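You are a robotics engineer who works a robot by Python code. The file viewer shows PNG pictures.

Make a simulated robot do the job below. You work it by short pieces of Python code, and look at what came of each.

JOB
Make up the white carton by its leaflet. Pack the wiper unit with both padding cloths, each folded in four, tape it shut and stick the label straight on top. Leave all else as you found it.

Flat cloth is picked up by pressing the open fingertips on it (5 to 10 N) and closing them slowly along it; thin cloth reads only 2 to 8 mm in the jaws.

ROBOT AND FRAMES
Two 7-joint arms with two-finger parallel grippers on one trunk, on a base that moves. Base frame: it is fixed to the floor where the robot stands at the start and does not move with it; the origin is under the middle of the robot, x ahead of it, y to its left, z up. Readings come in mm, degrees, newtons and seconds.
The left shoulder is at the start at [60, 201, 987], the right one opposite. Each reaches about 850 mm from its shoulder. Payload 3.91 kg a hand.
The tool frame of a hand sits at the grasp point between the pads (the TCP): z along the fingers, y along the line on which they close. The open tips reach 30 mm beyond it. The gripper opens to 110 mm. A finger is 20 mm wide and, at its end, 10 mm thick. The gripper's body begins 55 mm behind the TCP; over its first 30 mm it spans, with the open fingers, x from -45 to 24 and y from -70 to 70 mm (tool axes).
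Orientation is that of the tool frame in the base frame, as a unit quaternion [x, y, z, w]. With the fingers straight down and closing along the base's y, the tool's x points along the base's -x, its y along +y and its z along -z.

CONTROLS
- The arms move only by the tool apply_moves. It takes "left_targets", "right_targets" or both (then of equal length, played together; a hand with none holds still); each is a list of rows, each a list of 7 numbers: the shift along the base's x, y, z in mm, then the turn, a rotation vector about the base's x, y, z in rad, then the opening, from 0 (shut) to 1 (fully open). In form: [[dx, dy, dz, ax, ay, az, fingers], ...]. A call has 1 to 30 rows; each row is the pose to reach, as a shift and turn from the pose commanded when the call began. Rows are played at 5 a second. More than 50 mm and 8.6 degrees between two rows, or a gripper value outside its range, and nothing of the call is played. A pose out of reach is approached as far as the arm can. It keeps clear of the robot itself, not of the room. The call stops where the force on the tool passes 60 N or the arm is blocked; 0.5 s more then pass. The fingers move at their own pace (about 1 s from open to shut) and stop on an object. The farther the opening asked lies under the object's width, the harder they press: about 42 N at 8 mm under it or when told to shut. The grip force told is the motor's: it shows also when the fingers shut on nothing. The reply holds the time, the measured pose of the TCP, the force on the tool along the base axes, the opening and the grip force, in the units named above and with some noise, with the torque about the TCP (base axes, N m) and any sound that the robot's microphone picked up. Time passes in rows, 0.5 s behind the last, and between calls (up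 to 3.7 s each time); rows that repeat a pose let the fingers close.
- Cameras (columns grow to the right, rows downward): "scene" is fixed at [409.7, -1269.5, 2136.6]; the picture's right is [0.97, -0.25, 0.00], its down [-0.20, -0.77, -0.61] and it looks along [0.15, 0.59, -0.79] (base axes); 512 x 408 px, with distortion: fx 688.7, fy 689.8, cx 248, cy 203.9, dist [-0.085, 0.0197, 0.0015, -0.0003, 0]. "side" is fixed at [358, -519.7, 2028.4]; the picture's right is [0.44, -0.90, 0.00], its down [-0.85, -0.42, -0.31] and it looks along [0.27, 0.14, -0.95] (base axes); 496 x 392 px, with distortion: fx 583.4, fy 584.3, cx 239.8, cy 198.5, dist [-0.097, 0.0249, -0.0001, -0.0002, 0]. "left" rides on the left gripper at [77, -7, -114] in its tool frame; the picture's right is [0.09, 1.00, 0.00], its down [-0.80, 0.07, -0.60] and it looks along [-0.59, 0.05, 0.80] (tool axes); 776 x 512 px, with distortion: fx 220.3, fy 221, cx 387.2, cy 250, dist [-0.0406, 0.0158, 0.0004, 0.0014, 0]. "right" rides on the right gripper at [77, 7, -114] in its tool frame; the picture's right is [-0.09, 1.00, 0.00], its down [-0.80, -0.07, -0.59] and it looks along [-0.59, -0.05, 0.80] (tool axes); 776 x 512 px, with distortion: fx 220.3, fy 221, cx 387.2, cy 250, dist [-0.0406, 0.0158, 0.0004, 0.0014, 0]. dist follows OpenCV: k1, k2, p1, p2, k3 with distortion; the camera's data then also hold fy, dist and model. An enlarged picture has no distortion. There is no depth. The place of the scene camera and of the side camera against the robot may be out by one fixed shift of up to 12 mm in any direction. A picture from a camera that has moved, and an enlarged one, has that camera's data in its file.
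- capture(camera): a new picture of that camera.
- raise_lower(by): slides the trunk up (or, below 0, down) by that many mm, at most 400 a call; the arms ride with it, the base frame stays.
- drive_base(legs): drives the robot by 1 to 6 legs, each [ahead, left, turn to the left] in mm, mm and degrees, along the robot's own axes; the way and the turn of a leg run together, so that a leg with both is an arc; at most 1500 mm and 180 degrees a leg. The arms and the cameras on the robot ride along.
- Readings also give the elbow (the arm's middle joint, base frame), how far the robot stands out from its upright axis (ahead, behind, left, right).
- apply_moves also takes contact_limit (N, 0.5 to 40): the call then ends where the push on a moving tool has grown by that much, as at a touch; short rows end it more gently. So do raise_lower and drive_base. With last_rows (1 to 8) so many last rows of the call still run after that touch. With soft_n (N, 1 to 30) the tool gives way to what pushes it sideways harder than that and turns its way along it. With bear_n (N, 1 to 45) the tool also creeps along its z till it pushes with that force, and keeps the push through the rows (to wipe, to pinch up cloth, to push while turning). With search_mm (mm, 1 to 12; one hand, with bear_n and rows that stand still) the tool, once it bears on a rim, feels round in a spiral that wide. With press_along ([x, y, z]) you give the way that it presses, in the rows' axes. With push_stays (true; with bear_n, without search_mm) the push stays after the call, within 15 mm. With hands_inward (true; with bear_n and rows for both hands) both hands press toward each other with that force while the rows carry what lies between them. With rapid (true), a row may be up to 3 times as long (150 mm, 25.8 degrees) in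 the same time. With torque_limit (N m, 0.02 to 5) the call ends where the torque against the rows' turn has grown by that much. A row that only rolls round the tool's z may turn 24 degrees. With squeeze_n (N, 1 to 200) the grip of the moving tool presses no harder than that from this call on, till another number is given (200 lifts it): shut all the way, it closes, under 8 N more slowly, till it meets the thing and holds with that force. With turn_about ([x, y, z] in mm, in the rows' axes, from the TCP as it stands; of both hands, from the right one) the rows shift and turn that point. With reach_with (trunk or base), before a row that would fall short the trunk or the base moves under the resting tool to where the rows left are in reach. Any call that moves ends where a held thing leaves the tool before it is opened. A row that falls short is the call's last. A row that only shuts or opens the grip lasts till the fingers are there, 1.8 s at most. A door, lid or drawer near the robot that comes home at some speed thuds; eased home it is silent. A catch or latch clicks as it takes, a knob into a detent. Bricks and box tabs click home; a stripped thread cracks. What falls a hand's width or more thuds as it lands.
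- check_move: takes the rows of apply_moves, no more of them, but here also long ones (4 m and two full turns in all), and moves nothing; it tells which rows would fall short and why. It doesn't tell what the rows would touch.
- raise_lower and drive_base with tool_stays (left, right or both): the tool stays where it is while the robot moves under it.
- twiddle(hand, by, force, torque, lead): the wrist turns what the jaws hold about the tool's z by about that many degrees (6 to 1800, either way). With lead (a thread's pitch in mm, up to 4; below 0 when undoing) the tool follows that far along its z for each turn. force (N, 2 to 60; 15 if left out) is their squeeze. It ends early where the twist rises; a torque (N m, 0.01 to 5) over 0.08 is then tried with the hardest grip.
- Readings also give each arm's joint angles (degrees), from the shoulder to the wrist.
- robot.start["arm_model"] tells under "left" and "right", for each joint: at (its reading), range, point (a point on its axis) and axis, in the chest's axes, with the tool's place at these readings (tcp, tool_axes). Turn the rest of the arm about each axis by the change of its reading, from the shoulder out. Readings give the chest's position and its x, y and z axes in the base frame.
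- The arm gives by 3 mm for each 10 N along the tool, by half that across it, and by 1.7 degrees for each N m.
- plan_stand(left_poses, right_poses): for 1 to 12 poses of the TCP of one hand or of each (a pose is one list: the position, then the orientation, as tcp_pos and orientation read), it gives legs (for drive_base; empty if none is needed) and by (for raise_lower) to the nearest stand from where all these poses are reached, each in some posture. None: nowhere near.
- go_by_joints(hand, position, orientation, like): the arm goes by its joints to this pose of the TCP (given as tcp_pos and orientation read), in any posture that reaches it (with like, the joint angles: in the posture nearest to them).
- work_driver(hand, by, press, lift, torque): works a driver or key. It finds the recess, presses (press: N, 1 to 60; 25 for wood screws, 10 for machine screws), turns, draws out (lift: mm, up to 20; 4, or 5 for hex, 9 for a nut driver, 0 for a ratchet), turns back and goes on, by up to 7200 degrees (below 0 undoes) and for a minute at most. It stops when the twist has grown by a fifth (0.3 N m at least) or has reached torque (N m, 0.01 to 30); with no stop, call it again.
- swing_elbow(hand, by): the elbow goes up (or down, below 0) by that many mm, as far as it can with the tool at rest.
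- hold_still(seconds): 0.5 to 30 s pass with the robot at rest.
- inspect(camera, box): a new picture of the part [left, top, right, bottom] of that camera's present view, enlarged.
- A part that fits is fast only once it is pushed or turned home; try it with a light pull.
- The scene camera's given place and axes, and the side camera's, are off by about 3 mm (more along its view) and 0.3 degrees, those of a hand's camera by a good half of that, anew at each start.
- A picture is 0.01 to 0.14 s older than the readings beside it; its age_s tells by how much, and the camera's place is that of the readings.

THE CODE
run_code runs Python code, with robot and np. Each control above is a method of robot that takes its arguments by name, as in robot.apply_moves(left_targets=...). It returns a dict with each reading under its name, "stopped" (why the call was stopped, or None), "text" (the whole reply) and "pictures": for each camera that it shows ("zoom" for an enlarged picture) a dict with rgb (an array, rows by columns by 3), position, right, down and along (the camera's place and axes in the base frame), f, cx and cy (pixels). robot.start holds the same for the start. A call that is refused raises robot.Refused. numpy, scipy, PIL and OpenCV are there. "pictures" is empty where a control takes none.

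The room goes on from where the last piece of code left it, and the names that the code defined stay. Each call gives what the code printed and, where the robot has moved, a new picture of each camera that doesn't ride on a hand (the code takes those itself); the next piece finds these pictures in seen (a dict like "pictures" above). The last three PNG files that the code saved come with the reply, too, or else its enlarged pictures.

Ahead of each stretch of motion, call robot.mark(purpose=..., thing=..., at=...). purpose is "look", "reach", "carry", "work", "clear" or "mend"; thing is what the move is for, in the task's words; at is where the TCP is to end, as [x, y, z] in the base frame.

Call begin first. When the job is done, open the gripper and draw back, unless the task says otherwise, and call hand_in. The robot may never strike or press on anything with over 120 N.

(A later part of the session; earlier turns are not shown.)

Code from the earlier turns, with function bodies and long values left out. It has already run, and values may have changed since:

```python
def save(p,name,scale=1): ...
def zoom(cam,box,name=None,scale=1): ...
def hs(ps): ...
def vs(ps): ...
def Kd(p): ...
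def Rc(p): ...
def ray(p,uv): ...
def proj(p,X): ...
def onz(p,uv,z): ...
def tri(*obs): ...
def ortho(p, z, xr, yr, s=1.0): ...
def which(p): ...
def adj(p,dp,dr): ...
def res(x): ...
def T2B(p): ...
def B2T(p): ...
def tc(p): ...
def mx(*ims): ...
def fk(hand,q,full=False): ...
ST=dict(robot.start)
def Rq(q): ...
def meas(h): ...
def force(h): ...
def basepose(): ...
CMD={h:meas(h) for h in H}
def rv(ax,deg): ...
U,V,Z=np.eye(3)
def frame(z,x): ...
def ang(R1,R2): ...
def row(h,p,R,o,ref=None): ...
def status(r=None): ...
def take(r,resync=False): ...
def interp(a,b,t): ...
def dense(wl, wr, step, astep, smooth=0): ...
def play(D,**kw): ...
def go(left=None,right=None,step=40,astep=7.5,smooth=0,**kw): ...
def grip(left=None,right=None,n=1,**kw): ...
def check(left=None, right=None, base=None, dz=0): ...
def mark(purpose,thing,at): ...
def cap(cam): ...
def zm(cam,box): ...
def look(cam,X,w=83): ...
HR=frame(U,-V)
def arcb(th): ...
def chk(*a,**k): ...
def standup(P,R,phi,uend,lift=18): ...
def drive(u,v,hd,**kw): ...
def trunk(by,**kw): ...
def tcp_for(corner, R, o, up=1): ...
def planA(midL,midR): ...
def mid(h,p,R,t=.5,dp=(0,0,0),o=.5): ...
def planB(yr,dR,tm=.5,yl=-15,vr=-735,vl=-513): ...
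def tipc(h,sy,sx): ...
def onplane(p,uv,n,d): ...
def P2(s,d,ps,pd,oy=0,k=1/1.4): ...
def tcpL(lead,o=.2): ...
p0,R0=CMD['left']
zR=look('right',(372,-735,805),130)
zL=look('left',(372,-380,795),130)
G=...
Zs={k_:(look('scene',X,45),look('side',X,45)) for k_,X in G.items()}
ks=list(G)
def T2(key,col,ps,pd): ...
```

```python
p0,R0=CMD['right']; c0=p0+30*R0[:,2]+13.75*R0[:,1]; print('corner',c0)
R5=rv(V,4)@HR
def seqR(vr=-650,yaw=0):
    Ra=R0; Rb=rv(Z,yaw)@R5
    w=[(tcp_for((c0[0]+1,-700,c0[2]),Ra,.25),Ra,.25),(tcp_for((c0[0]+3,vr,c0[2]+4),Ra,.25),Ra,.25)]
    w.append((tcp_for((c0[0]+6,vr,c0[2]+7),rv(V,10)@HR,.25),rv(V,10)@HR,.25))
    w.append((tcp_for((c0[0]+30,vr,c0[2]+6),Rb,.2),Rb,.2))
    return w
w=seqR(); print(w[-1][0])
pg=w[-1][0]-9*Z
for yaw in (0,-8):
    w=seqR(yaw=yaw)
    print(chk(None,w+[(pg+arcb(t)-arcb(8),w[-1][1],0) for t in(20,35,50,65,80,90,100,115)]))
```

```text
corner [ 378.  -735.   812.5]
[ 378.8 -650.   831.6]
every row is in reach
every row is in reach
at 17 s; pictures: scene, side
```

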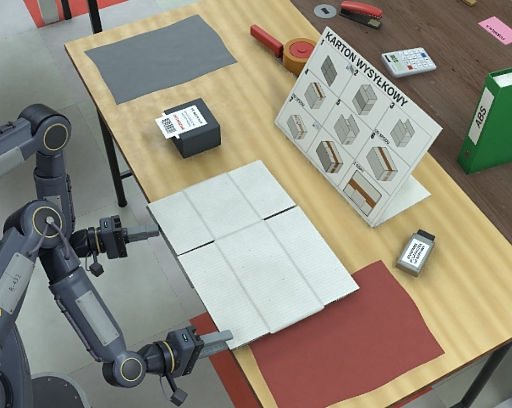

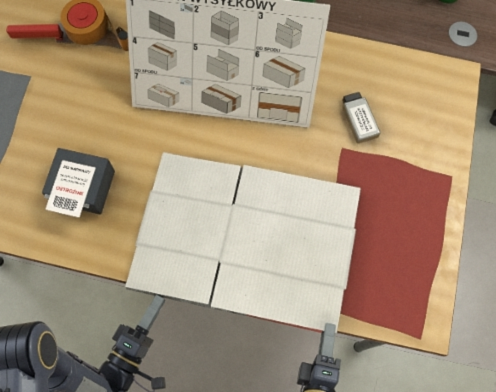

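```python
w=seqR()
mark('reach','carton: top long flap',w[-1][0])
go(right=w[:3],step=12,astep=3,smooth=1); status()
zR=look('right',(376,-655,815),130); zL=look('left',(372,-380,795),130)
save(hs([zL,zR]),'b.png')
```

```text
>> None | right joints allow a turn about the tool's z of: [80.0, -310.0]
left: p[ 342.  -369.   782.2] z[0.97, -0.26, -0.0] x[-0.26, -0.97, 0.0] w 2.3 g 26.2 F[1.  0.2 0.2] M[0.03, 0.2, -0.06] q[20, 88, -7, 100, -35, -96, 72] err [-0.9  0.9  0.7] 0.2
right: p[ 355.6 -648.1  839.5] z[0.99, -0.0, -0.17] x[-0.0, -1.0, 0.0] w 27.1 g 0.1 F[ 1.6 -0.4  0.1] M[-0.02, 0.08, 0.04] q[-55, 106, -48, 111, -142, 66, 130] err [-1.3  1.9  1.2] 0.3
base [-179.8 -546.4    0. ] chest z 1105.2 t 19.2
at 19 s; pictures: scene, side, b.png
```

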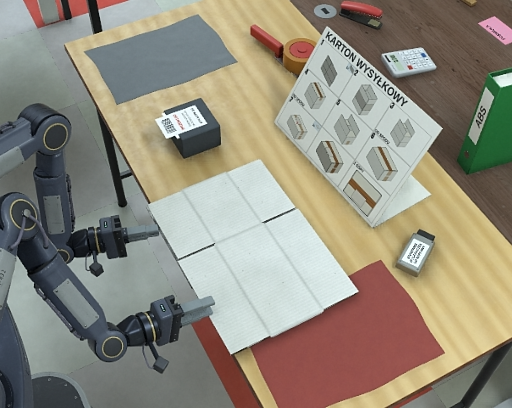

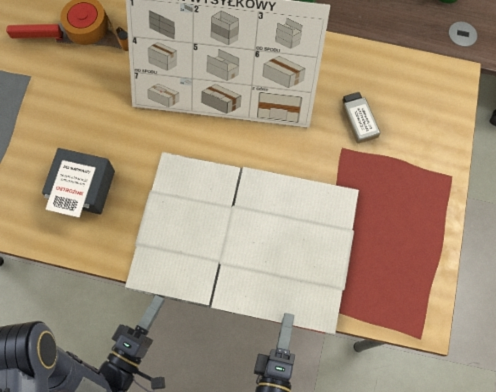

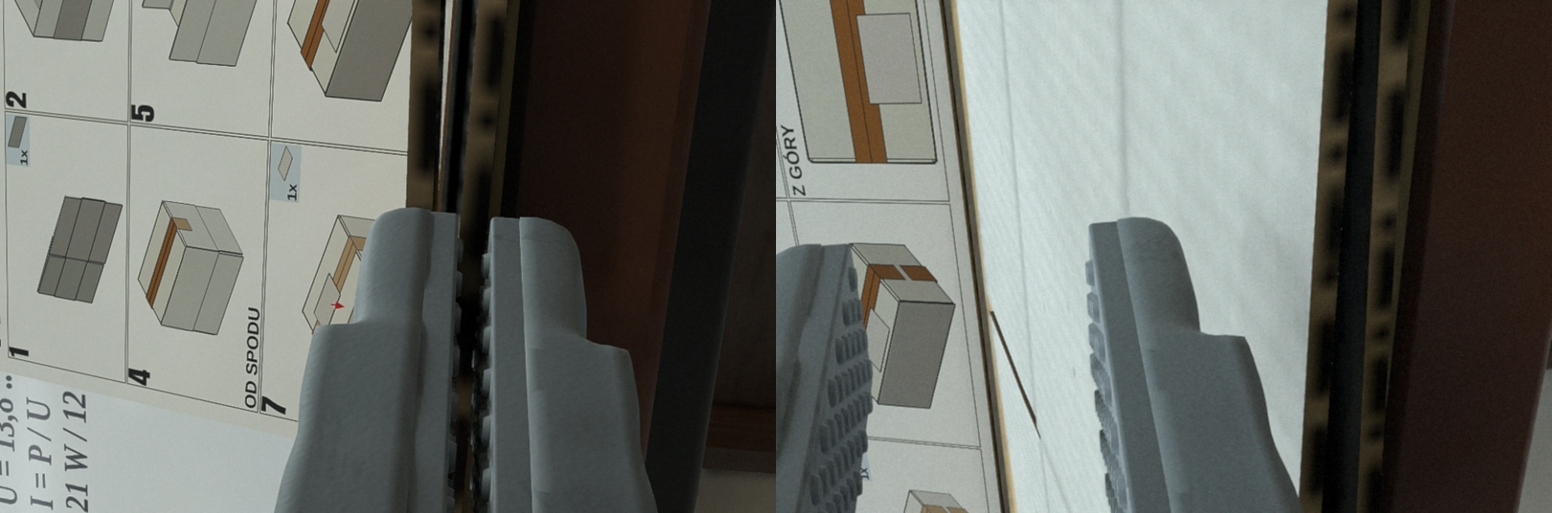

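```python
R24=rv(V,24)@HR
w=[(tcp_for((364,-635,812),rv(V,16)@HR,.25),rv(V,16)@HR,.25),(tcp_for((360,-600,789),R24,.25),R24,.25)]
t=chk(None,w+[(tcp_for((380,-600,789),R24,.25),R24,.25),(tcp_for((390,-600,813),R24,.25),R24,.25),(tcp_for((410,-600,815),R5,.25),R5,.25)]); print(t)
if t.startswith('every'):
    mark('mend','carton: top long flap',w[-1][0])
    go(right=w,step=20,astep=5,smooth=2); status()
    d1=look('side',(370,-590,792),50); s1=look('scene',(370,-590,792),50); zR=look('right',(370,-605,790),80)
    save(hs([s1,d1]),'a.png',1.5); save(zR,'b.png',1.5); print(tipc('right',1,1),tipc('right',1,-1))
```

```text
every row is in reach
>> None | right joints allow a turn about the tool's z of: [110.0, -30.0]
left: p[ 342.  -369.   782.1] z[0.97, -0.26, -0.0] x[-0.26, -0.97, 0.0] w 2.3 g 26.2 F[0.7 0.3 0.2] M[0.01, 0.18, -0.05] q[20, 88, -7, 100, -35, -96, 72] err [-0.9  0.9  0.6] 0.2
right: p[ 337.3 -598.3  815.1] z[0.91, 0.0, -0.41] x[-0.0, -1.0, -0.0] w 27.1 g 0.1 F[ 1.5 -0.1  0.1] M[-0.02, 0.11, 0.01] q[-60, 98, -42, 111, -148, 51, 125] err [-0.9  1.7  1.3] 0.1
base [-179.8 -546.4    0. ] chest z 1105.8 t 20.7
[ 359.2 -608.3  790.5] [ 359.2 -588.3  790.5]
at 21 s; pictures: scene, side, a.png, b.png
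```

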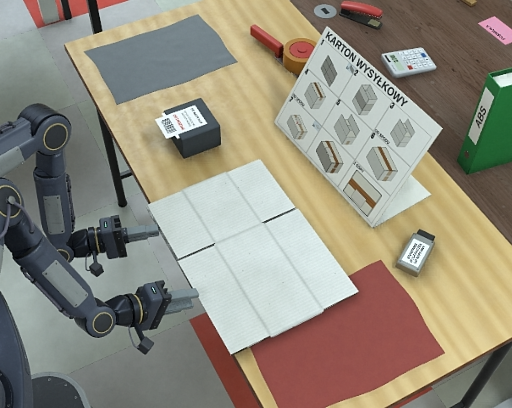

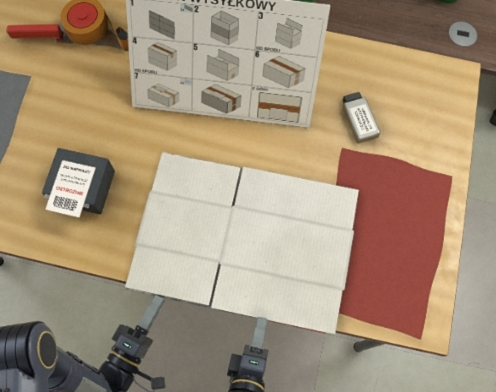

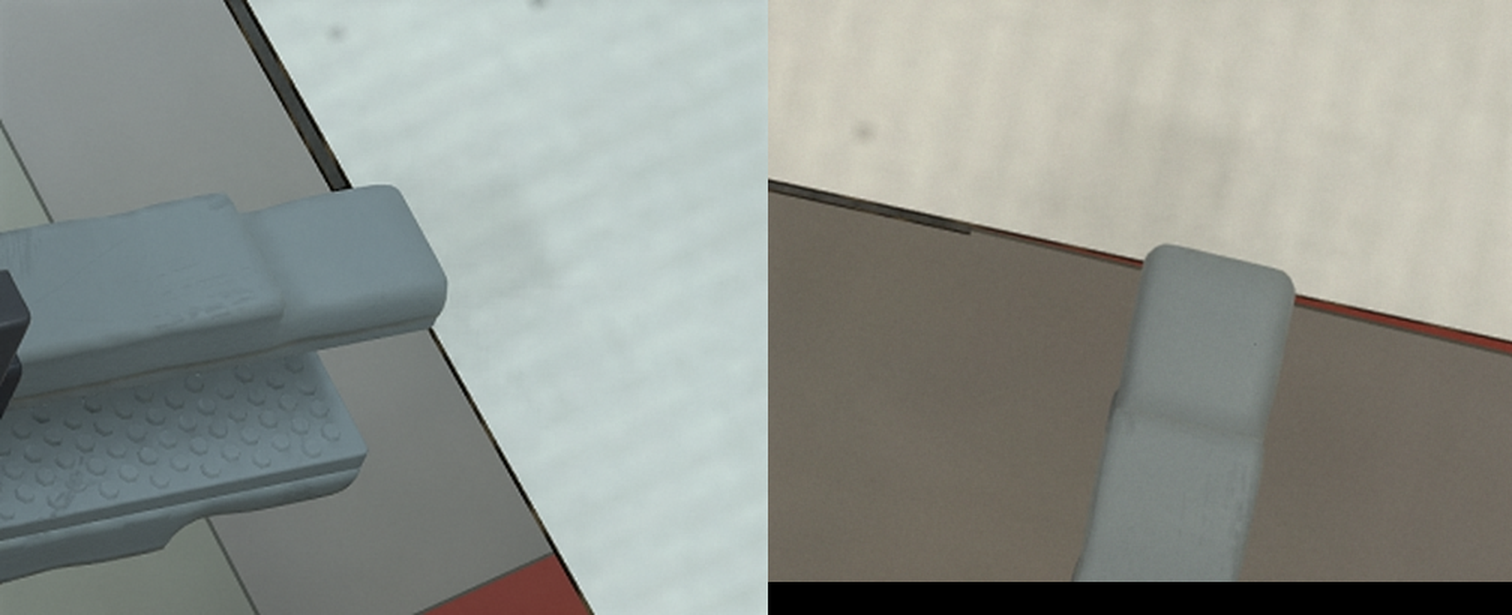

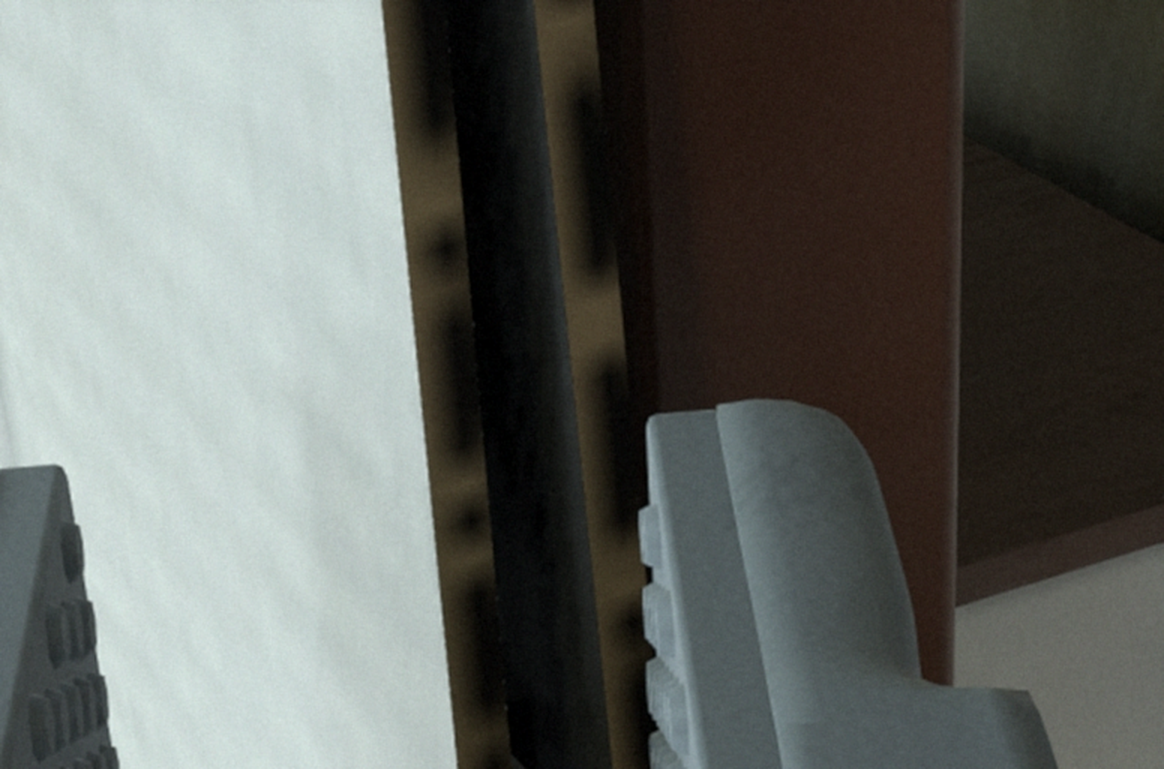

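```python
k=1/1.5
print('b edge side',onz(d1,((1100-768)*k,252*k),794),onz(d1,((1400-768)*k,317*k),794))
print('upper tip side',onz(d1,((1225-768)*k,256*k),820), tipc('right',-1,0))
print('finger scene',onz(s1,(366*k,452*k),790.5),'b scene',onz(s1,(500*k,445*k),794))
for nm,uv,uu in(('b top',(427,450),373.5),('b bot',(485,450),373.5),('c top',(578,450),377.3),('c bot',(635,450),377.3)): print(nm,onplane(zR,np.array(uv)*k,U,uu))
print('finger',onplane(zR,(649*k,418*k),U,358))
```

```text
b edge side [ 373.3 -582.9  794. ] [ 373.9 -626.1  794. ]
upper tip side [ 373.6 -599.9  820. ] [ 370.2 -598.3  815.3]
finger scene [ 357.  -609.8  790.5] b scene [ 373.9 -619.6  794. ]
b top [ 373.5 -601.8  797.6]
b bot [ 373.5 -600.9  794.3]
c top [ 377.3 -597.4  787.1]
c bot [ 377.3 -596.4  783.6]
finger [ 358.  -608.2  792.2]
at 21 s; pictures: none, as the robot has not moved
```

```python
p0,R0=CMD['right']; c0=p0+30*R0[:,2]+13.75*R0[:,1]
def cw(du,dz,pit,dv=0,o=.25):
    R=rv(V,pit)@HR; return (tcp_for(c0+np.array([du,dv,dz]),R,o),R,o)
path=[(10,0,24),(18,0,24),(21.5,0,24),(22,3,24),(22.5,8,24),(24,14,24),(26,20,24),(29,25,23),(33,27,19),(36,28,16)]
mark('work','carton: top long flap',cw(*path[-1])[0])
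play({'right':[cw(*x) for x in path]}); status()
zR=look('right',(380,-605,812),130); zL=look('left',(372,-380,795),130)
save(hs([zL,zR]),'b.png')
```

```text
>> None | right joints allow a turn about the tool's z of: [100.0, -30.0]
left: p[ 342.3 -369.   782.4] z[0.97, -0.26, 0.0] x[-0.26, -0.97, 0.0] w 2.3 g 26.0 F[ 1.9 -0.6  0.9] M[-0.02, 0.14, -0.05] q[20, 88, -7, 100, -35, -96, 72] err [-0.6  0.9  0.9] 0.1
right: p[ 369.2 -598.3  839.9] z[0.96, 0.0, -0.28] x[0.0, -1.0, 0.0] w 27.4 g 0.8 F[ 0.8  0.4 -1.7] M[-0.02, 0.13, 0.05] q[-59, 100, -46, 107, -144, 54, 124] err [-1.8  1.7  1.4] 0.2
base [-179.8 -546.4    0. ] chest z 1105.6 t 23.1
at 23 s; pictures: scene, side, b.png
```

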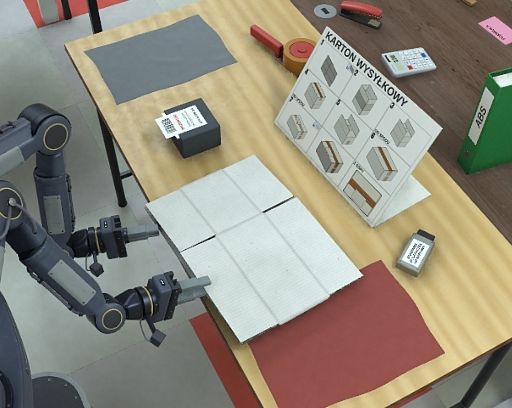

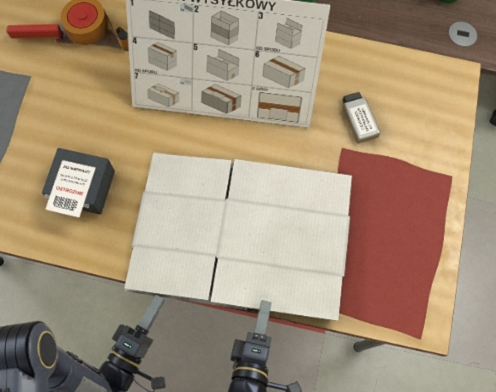

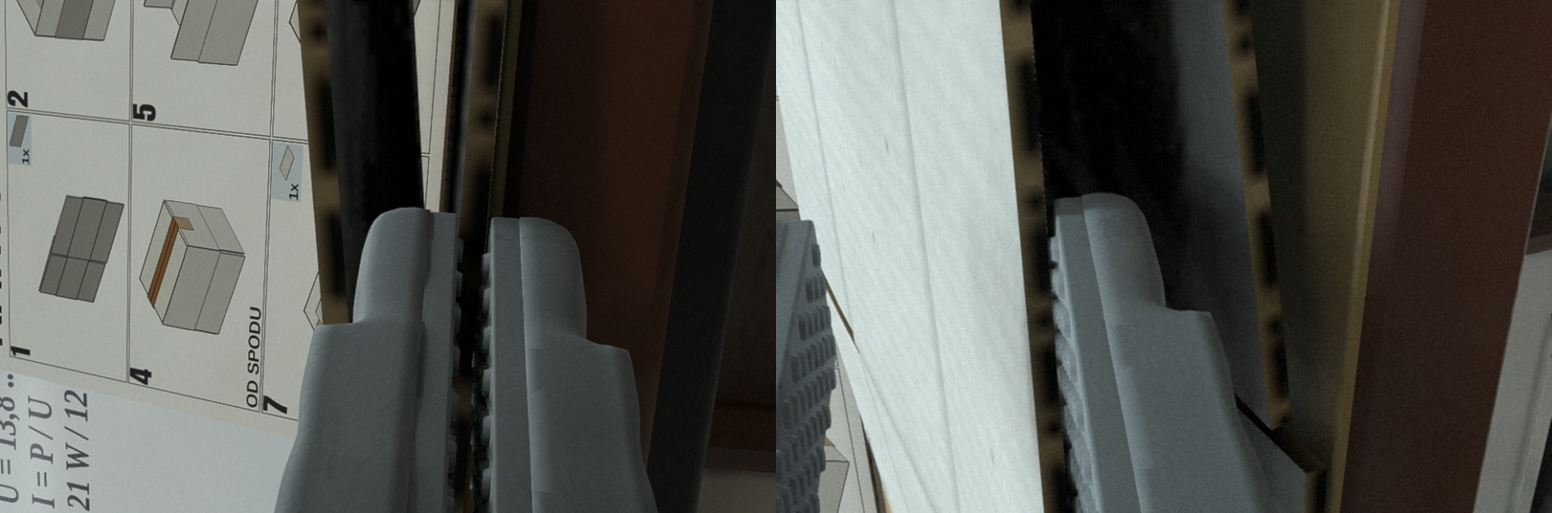

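```python
s1=look('scene',(392,-600,818),50); d1=look('side',(392,-600,818),50); s2=look('scene',(372,-372,785),50); d2=look('side',(372,-372,785),50)
save(vs([hs([s1,d1]),hs([s2,d2])]),'a.png',1.4); print(tipc('right',1,1))
```

```text
[ 394.2 -608.3  818.5]
at 23 s; pictures: a.png
```

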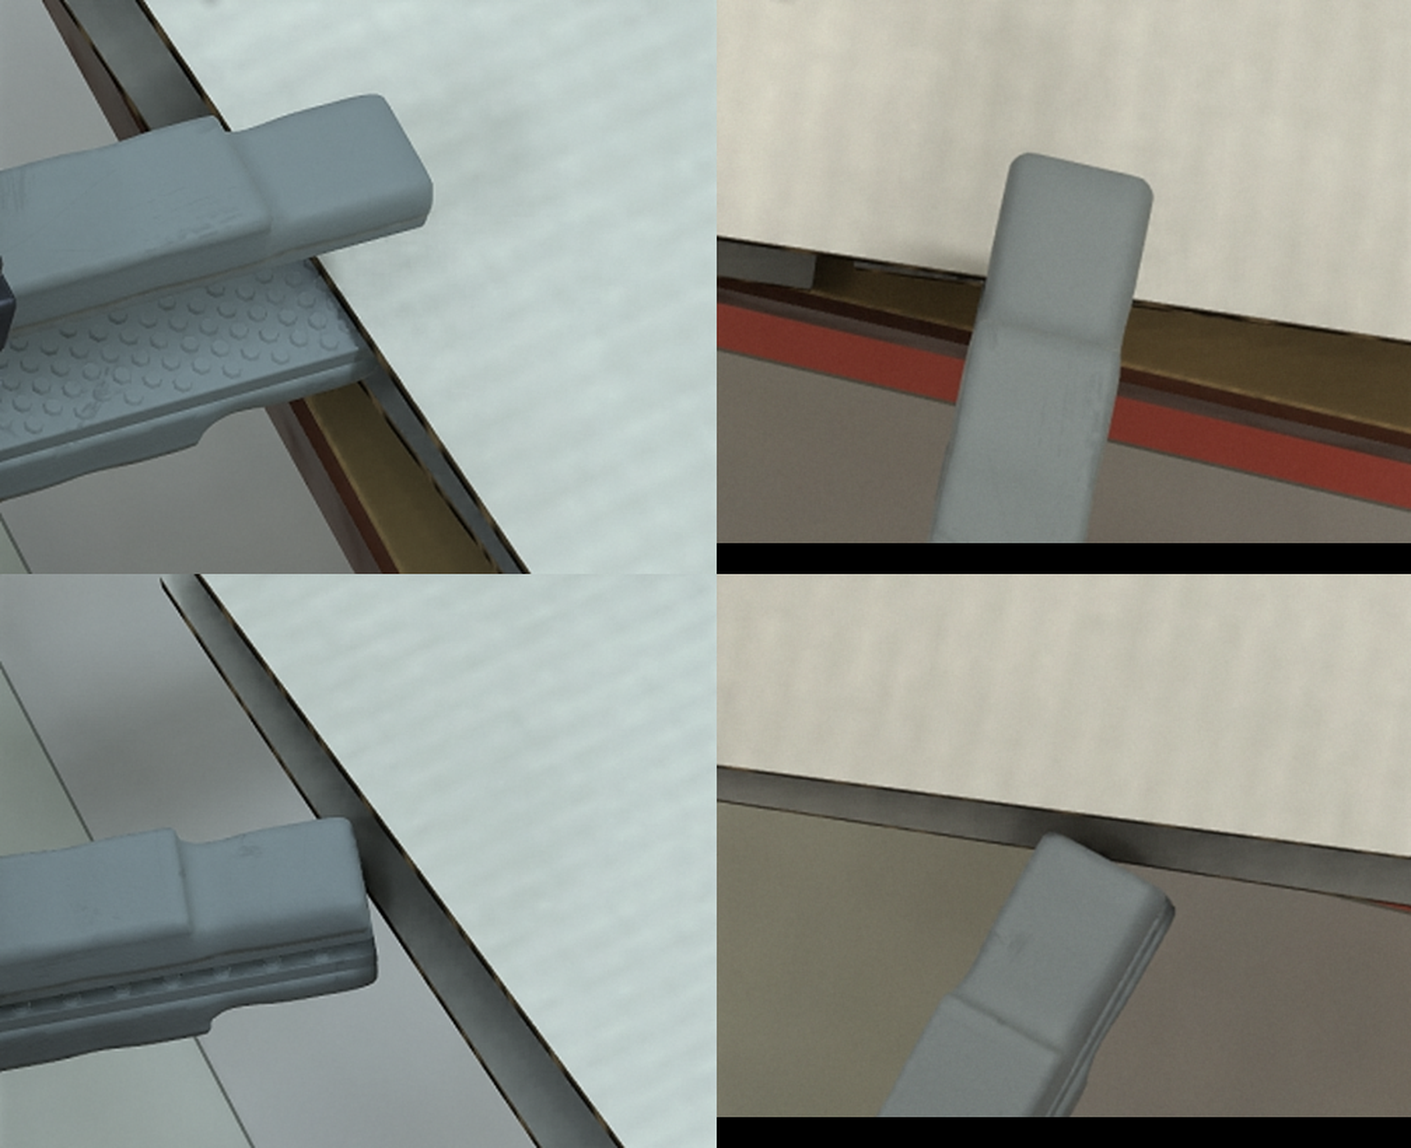

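```python
k=1/1.4
for px in((800,248),(980,275),(1140,301),(1400,341)): print('side',onz(d1,(px[0]*k-512,px[1]*k),822))
for px in((160,32),(320,258),(380,346),(520,552)): print('scene',onz(s1,(px[0]*k,px[1]*k),822))
print('pad corner scene',onz(s1,(366*k,350*k),818.5), proj(s1,tipc('right',1,1))*1.4, proj(s1,tipc('right',1,-1))*1.4)
print('upper',onz(d1,(1090*k-512,164*k),851),tipc('right',-1,0))
for nm,uv,uu in(('b top',(238,200),391),('b bot',(268,200),391),('c top',(468,200),394),('c bot',(497,200),394),('finger',(280,200),392.5)): print(nm,onplane(zR,np.array(uv),U,uu))
```

```text
side [ 386.3 -561.6  822. ]
side [ 388.4 -588.5  822. ]
side [ 390.  -612.4  822. ]
side [ 392.8 -651.1  822. ]
scene [ 384.5 -546.1  822. ]
scene [ 389.2 -594.5  822. ]
scene [ 390.6 -612.7  822. ]
scene [ 393.9 -654.6  822. ]
pad corner scene [ 389.2 -610.5  818.5] [[389.6 325.6]] [[333.2 226. ]]
upper [ 403.8 -600.6  851. ] [ 401.8 -598.2  844.8]
b top [ 391.  -610.3  825.7]
b bot [ 391.  -609.5  822.1]
c top [ 394.  -602.6  795. ]
c bot [ 394.  -601.7  791. ]
finger [ 392.5 -608.5  820.1]
at 23 s; pictures: none, as the robot has not moved
```

```python
mark('work','carton: open it',cw(20,120,2,42,0.02)[0])
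rows_=[cw(36,28,12,0,.25),cw(36,28,8,0,.2),cw(36,28,5,0,.15),cw(36,28,4,0,.10)]
p_,R_,_=cw(36,28,4,0,.03); rows_+= [(p_,R_,0),(p_,R_,0)]
play({'right':rows_},squeeze_n=30); status()
if ST['right_width']>1.0:
    pg,Rg=CMD['right']
    rows_=[]
    for th in (12,16,21,26,31,36,40):
        t=(th-9)/31
        rows_.append((pg+arcb(th)-arcb(9)+np.array([-17*t,0,0]),rv(Z,-4.2*t)@rv(V,-1*t)@Rg,0))
    play({'right':rows_},contact_limit=12); status()
save(hs([cap('left'),cap('right')]),'b.png'); save(hs([look('scene',(500,-520,830),260),look('side',(500,-520,830),280)]),'a.png',1.5)
```

```text
>> None | right joints allow a turn about the tool's z of: [90.0, -300.0]
left: p[ 342.  -368.8  782.3] z[0.97, -0.26, -0.0] x[-0.26, -0.97, 0.0] w 2.3 g 26.4 F[1.  0.4 0.1] M[0.0, 0.15, -0.05] q[20, 87, -7, 101, -35, -96, 72] err [-1.   1.1  0.8] 0.2
right: p[ 364.9 -598.1  822.2] z[1.0, 0.0, -0.07] x[0.0, -1.0, 0.0] w 2.5 g 42.0 F[ 0.9 -0.8  0.5] M[-0.12, 0.13, 0.12] q[-56, 107, -42, 102, -132, 68, 118] err [-1.3  1.9  1.5] 0.3
base [-179.8 -546.4    0. ] chest z 1103.3 t 24.5
>> None | right joints allow a turn about the tool's z of: [110.0, -30.0]
left: p[ 341.4 -368.3  782.1] z[0.97, -0.26, -0.0] x[-0.26, -0.97, 0.0] w 2.3 g 26.6 F[-0.4  3.1  1.1] M[-0.0, 0.16, -0.11] q[20, 88, -8, 100, -35, -96, 72] err [-1.6  1.6  0.6] 0.2
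right: p[ 348.6 -556.6  914.3] z[1.0, -0.07, -0.05] x[-0.07, -1.0, 0.01] w 2.8 g 25.8 F[ 2.6 -2.4 -1.2] M[-0.21, 0.09, -0.07] q[-67, 93, -40, 109, -124, 61, 107] err [-0.6  1.3  1.2] 0.5
base [-179.8 -546.4    0. ] chest z 1105.6 t 29.1
at 29 s; pictures: scene, side, b.png, a.png
```

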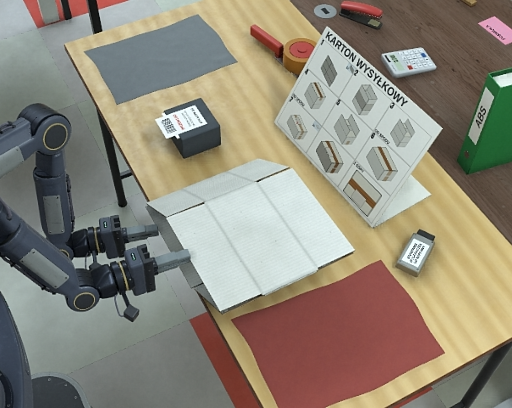

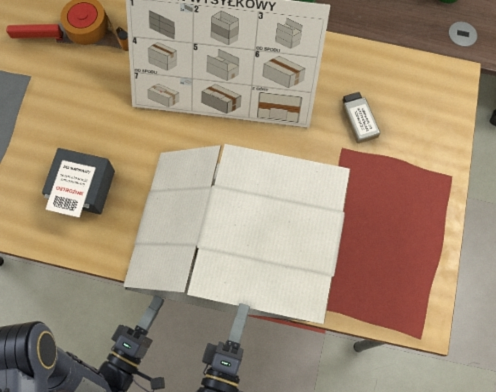

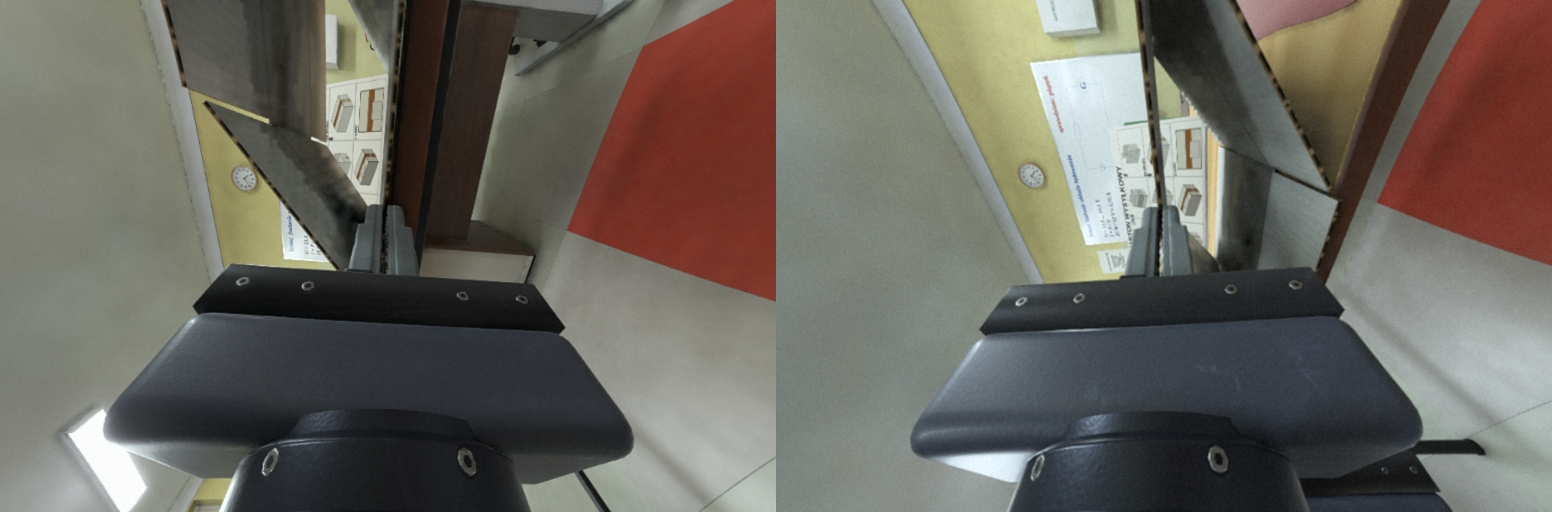

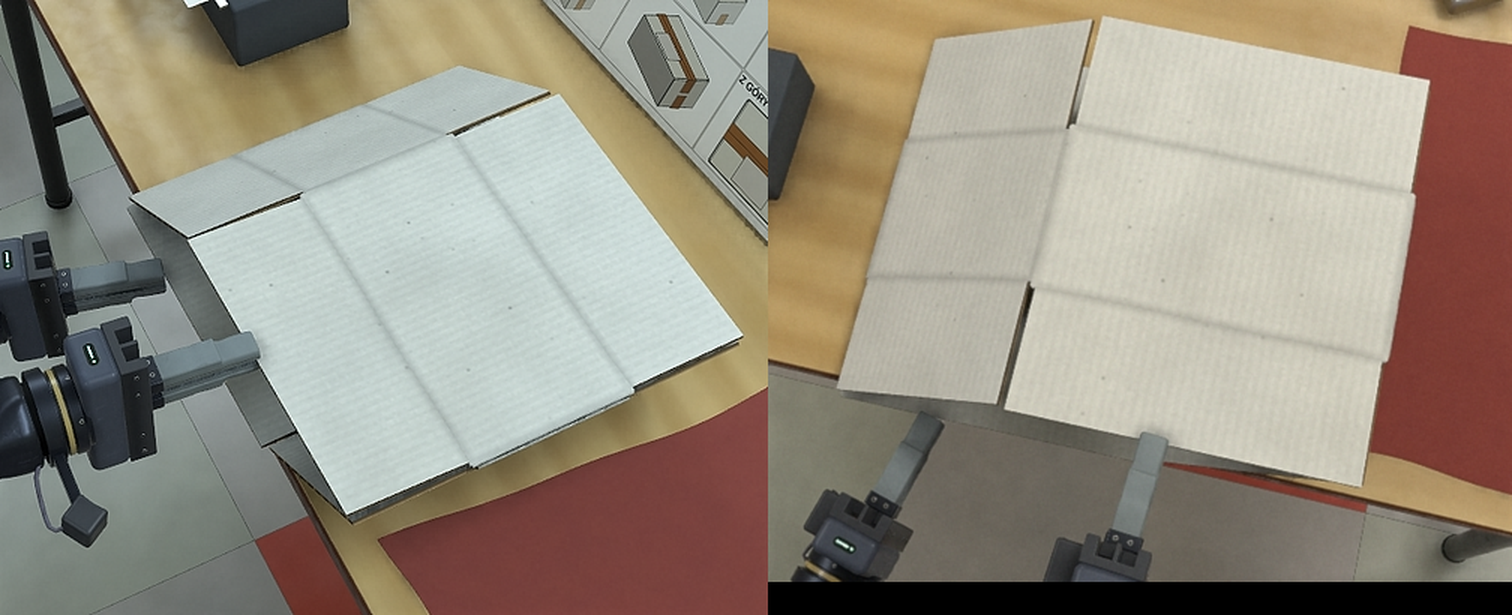

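```python
pL,RL=CMD['left']; pR,RR=CMD['right']
dl=np.array([-28,0,0.]); dr=dl+arcb(36)-arcb(40)
Lw=[(pL+dl,RL,0)]; Rw=[(pR+dr,RR,0)]
t=chk(Lw,Rw); print(t)
if t.startswith('every'):
    mark('work','carton: draw it over the table edge',pR+dr)
    go(Lw,Rw,step=8); status()
    grip(left=.14,right=.26); status()
    save(hs([cap('left'),cap('right')]),'b.png'); save(hs([look('scene',(480,-520,830),260),look('side',(480,-520,830),280)]),'a.png',1.5)
```

```text
every row is in reach
>> None | left joints allow a turn about the tool's z of: [130.0, -130.0] / right joints allow a turn about the tool's z of: [110.0, -20.0]
left: p[ 313.9 -369.5  782.2] z[0.97, -0.26, -0.0] x[-0.26, -0.97, 0.0] w 2.3 g 25.8 F[-0.4  1.   0.5] M[-0.0, 0.16, -0.05] q[21, 89, -8, 104, -36, -100, 70] err [-1.1  0.4  0.7] 0.3
right: p[ 320.2 -565.   903.9] z[1.0, -0.08, -0.05] x[-0.08, -1.0, 0.0] w 2.8 g 25.8 F[ 2.9 -1.3 -1.5] M[-0.15, 0.09, -0.14] q[-69, 95, -38, 113, -122, 64, 110] err [-1.   1.1  1.2] 0.3
base [-179.8 -546.4    0. ] chest z 1106.0 t 30.4
>> None | left joints allow a turn about the tool's z of: [130.0, -130.0] / right joints allow a turn about the tool's z of: [110.0, -20.0]
left: p[ 314.2 -369.7  782.5] z[0.97, -0.26, -0.0] x[-0.26, -0.97, 0.0] w 15.4 g 0.0 F[1.1 0.5 0.6] M[0.0, 0.14, -0.07] q[21, 89, -8, 104, -36, -100, 70] err [-0.7  0.2  1. ] 0.3
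right: p[ 319.8 -564.4  903.9] z[1.0, -0.08, -0.05] x[-0.08, -1.0, -0.0] w 28.8 g 0.4 F[ 1.3 -0.9 -1.2] M[-0.05, 0.11, 0.03] q[-69, 95, -37, 113, -122, 65, 111] err [-1.4  1.6  1.2] 0.1
base [-179.8 -546.4    0. ] chest z 1106.0 t 31.1
at 31 s; pictures: scene, side, b.png, a.png
```

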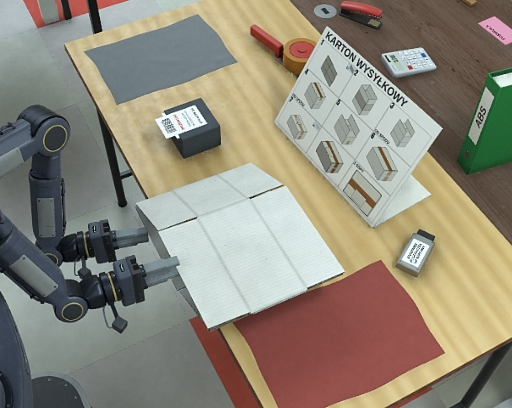

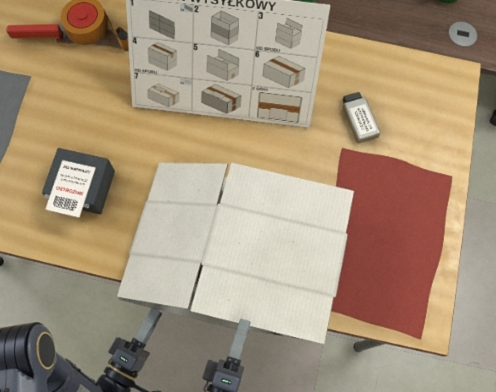

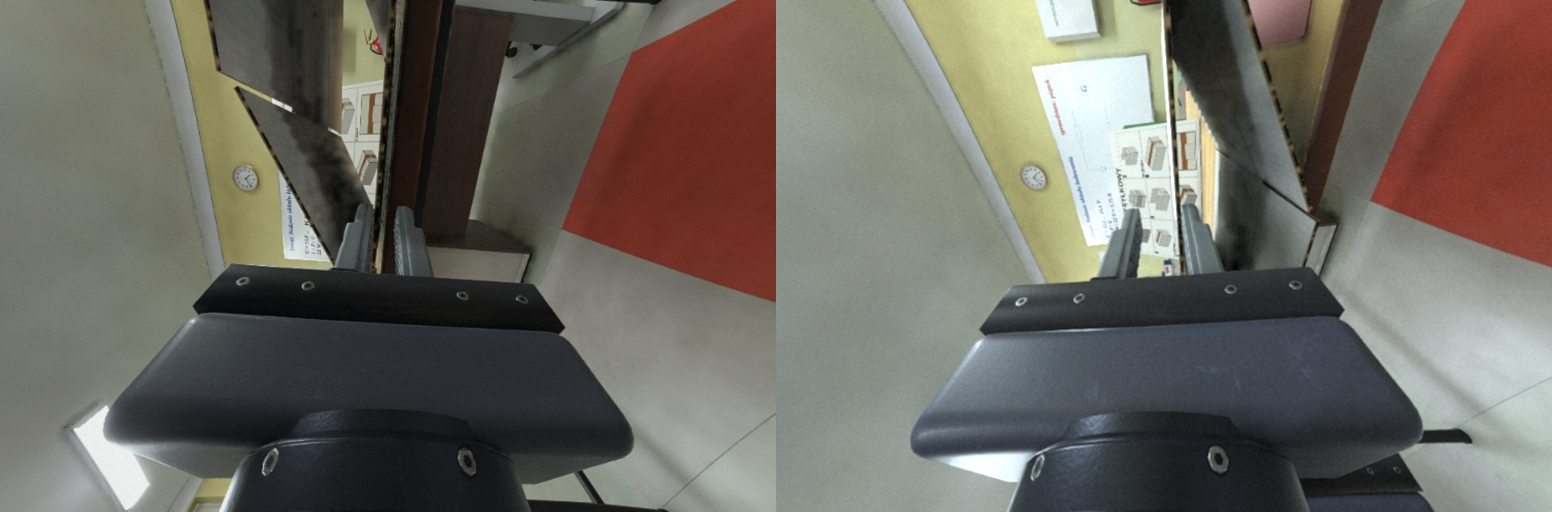

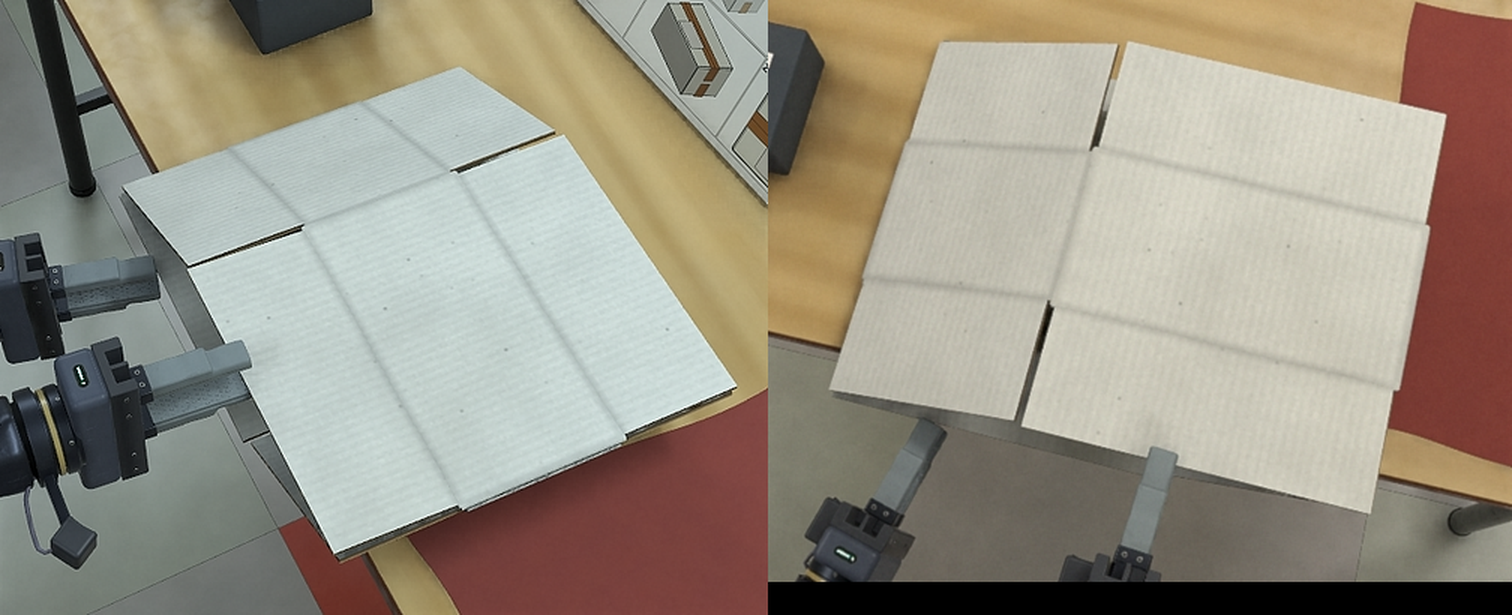

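```python
s=look('scene',(480,-520,830),260); d=look('side',(480,-520,830),280); k=1/1.5
def TT(nm,ps,pd,k=1/1.5): 
    X,r=tri((s,(ps[0]*k,ps[1]*k)),(d,(pd[0]*k-512,pd[1]*k))); print(nm,X,r); return X
TT('a NL',(122,186),(830,389));TT('a NR',(187,266),(1014,418));TT('b NL',(189,269),(1022,426));TT('b NR',(336,553),(1370,512));TT('b FR',(735,387),(1446,114));TT('b FL',(563,134),(1127,42));TT('a FL',(459,67),(940,42))
zR=look('right',(350,-565,890),130); zL=look('left',(343,-372,786),130)
save(hs([zL,zR]),'b.png')
```

```text
a NL [ 349.1 -291.7  798.2] [0.2, 0.2]
a NR [ 349.8 -452.4  884.3] [1.3, 1.3]
b NL [ 346.7 -460.8  891.9] [0.7, 0.7]
b NR [ 343.  -723.6  889.7] [0.1, 0.1]
b FR [ 663.9 -729.1  871.9] [0.9, 0.9]
b FL [ 667.9 -465.   873.5] [0.5, 0.5]
a FL [ 664.  -295.5  784.5] [0.1, 0.1]
at 31 s; pictures: b.png
```

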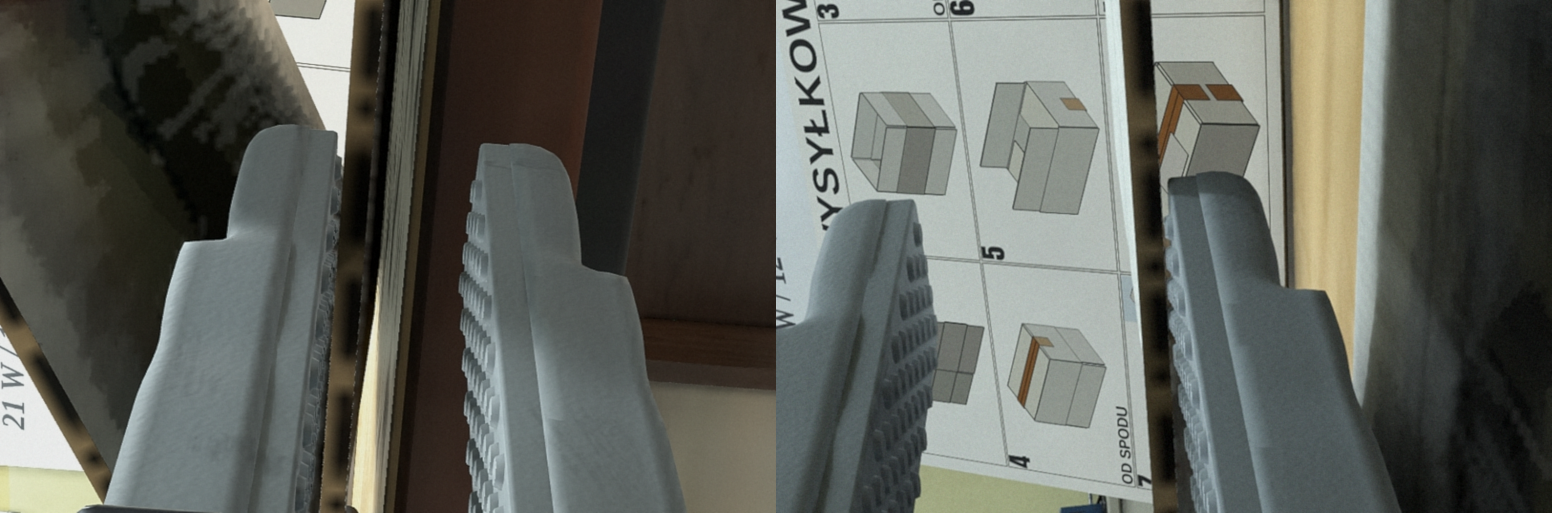

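```python
pL,RL=CMD['left']; pR,RR=CMD['right']
pL1=np.array([pL[0]+33,pL[1]-4,787.3])
mark('reach','carton: bottom long flap',pL1)
play({'left':[(pL+np.array([2,0,5.5]),RL,.14),((pL+pL1)/2+np.array([0,0,3]),RL,.14),(pL1,RL,.14),(pL1,RL,0)]},squeeze_n=40)
pR1=pR+np.array([1,0,-28]); 
mark('reach','carton: top long flap',pR1)
go([(np.array([pL1[0],pL1[1],780.3]),RL,0)],[(pR1,RR,.26)],step=10); status()
zR=look('right',(350,-565,870),130); save(hs([cap('right'),zR]),'b.png')
```

```text
>> None | left joints allow a turn about the tool's z of: [110.0, -140.0]
>> None | left joints allow a turn about the tool's z of: [60.0, -140.0] / right joints allow a turn about the tool's z of: [110.0, -20.0]
left: p[ 347.  -373.5  781.5] z[0.97, -0.25, 0.01] x[-0.25, -0.97, -0.0] w 2.3 g 42.0 F[2.1 0.2 2.2] M[-0.01, 0.12, -0.02] q[20, 88, -6, 99, -35, -95, 71] err [-0.9  0.4  1.2] 0.4
right: p[ 321.3 -564.5  875.5] z[1.0, -0.08, -0.05] x[-0.08, -1.0, -0.0] w 28.8 g 0.3 F[ 1.2 -0.8 -0.8] M[-0.04, 0.07, 0.04] q[-67, 99, -36, 109, -120, 66, 111] err [-0.9  1.6  0.8] 0.3
base [-179.8 -546.4    0. ] chest z 1106.1 t 34.0
at 34 s; pictures: scene, side, b.png
```

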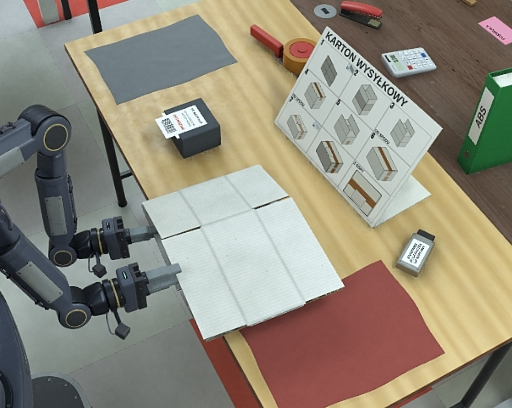

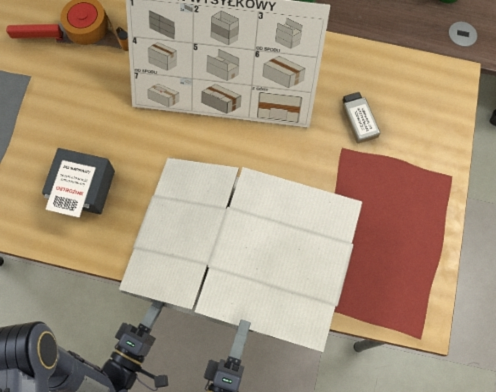

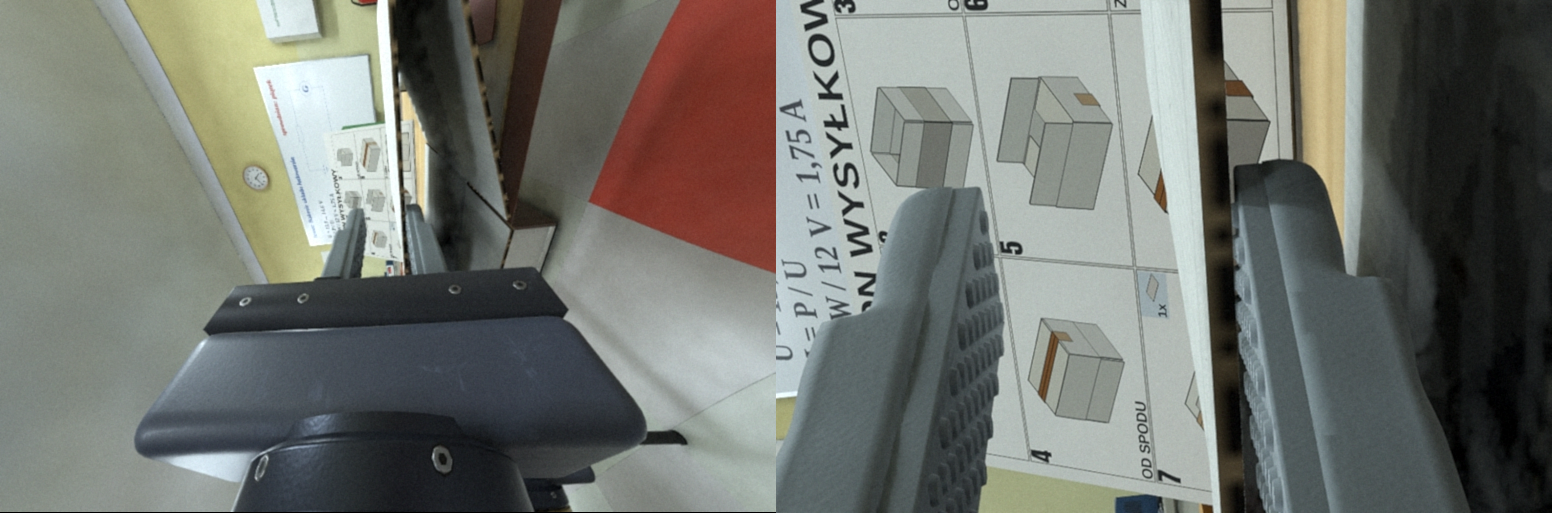

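```python
s=look('scene',(480,-520,830),260); d=look('side',(480,-520,830),280)
save(hs([s,d]),'a.png',1.5)
s2=look('scene',(362,-376,785),60); d2=look('side',(362,-376,785),60); s1=look('scene',(345,-565,865),60); d1=look('side',(345,-565,865),60)
save(vs([hs([s2,d2]),hs([s1,d1])]),'b.png',1.2)
```

```text
at 34 s; pictures: a.png, b.png
```

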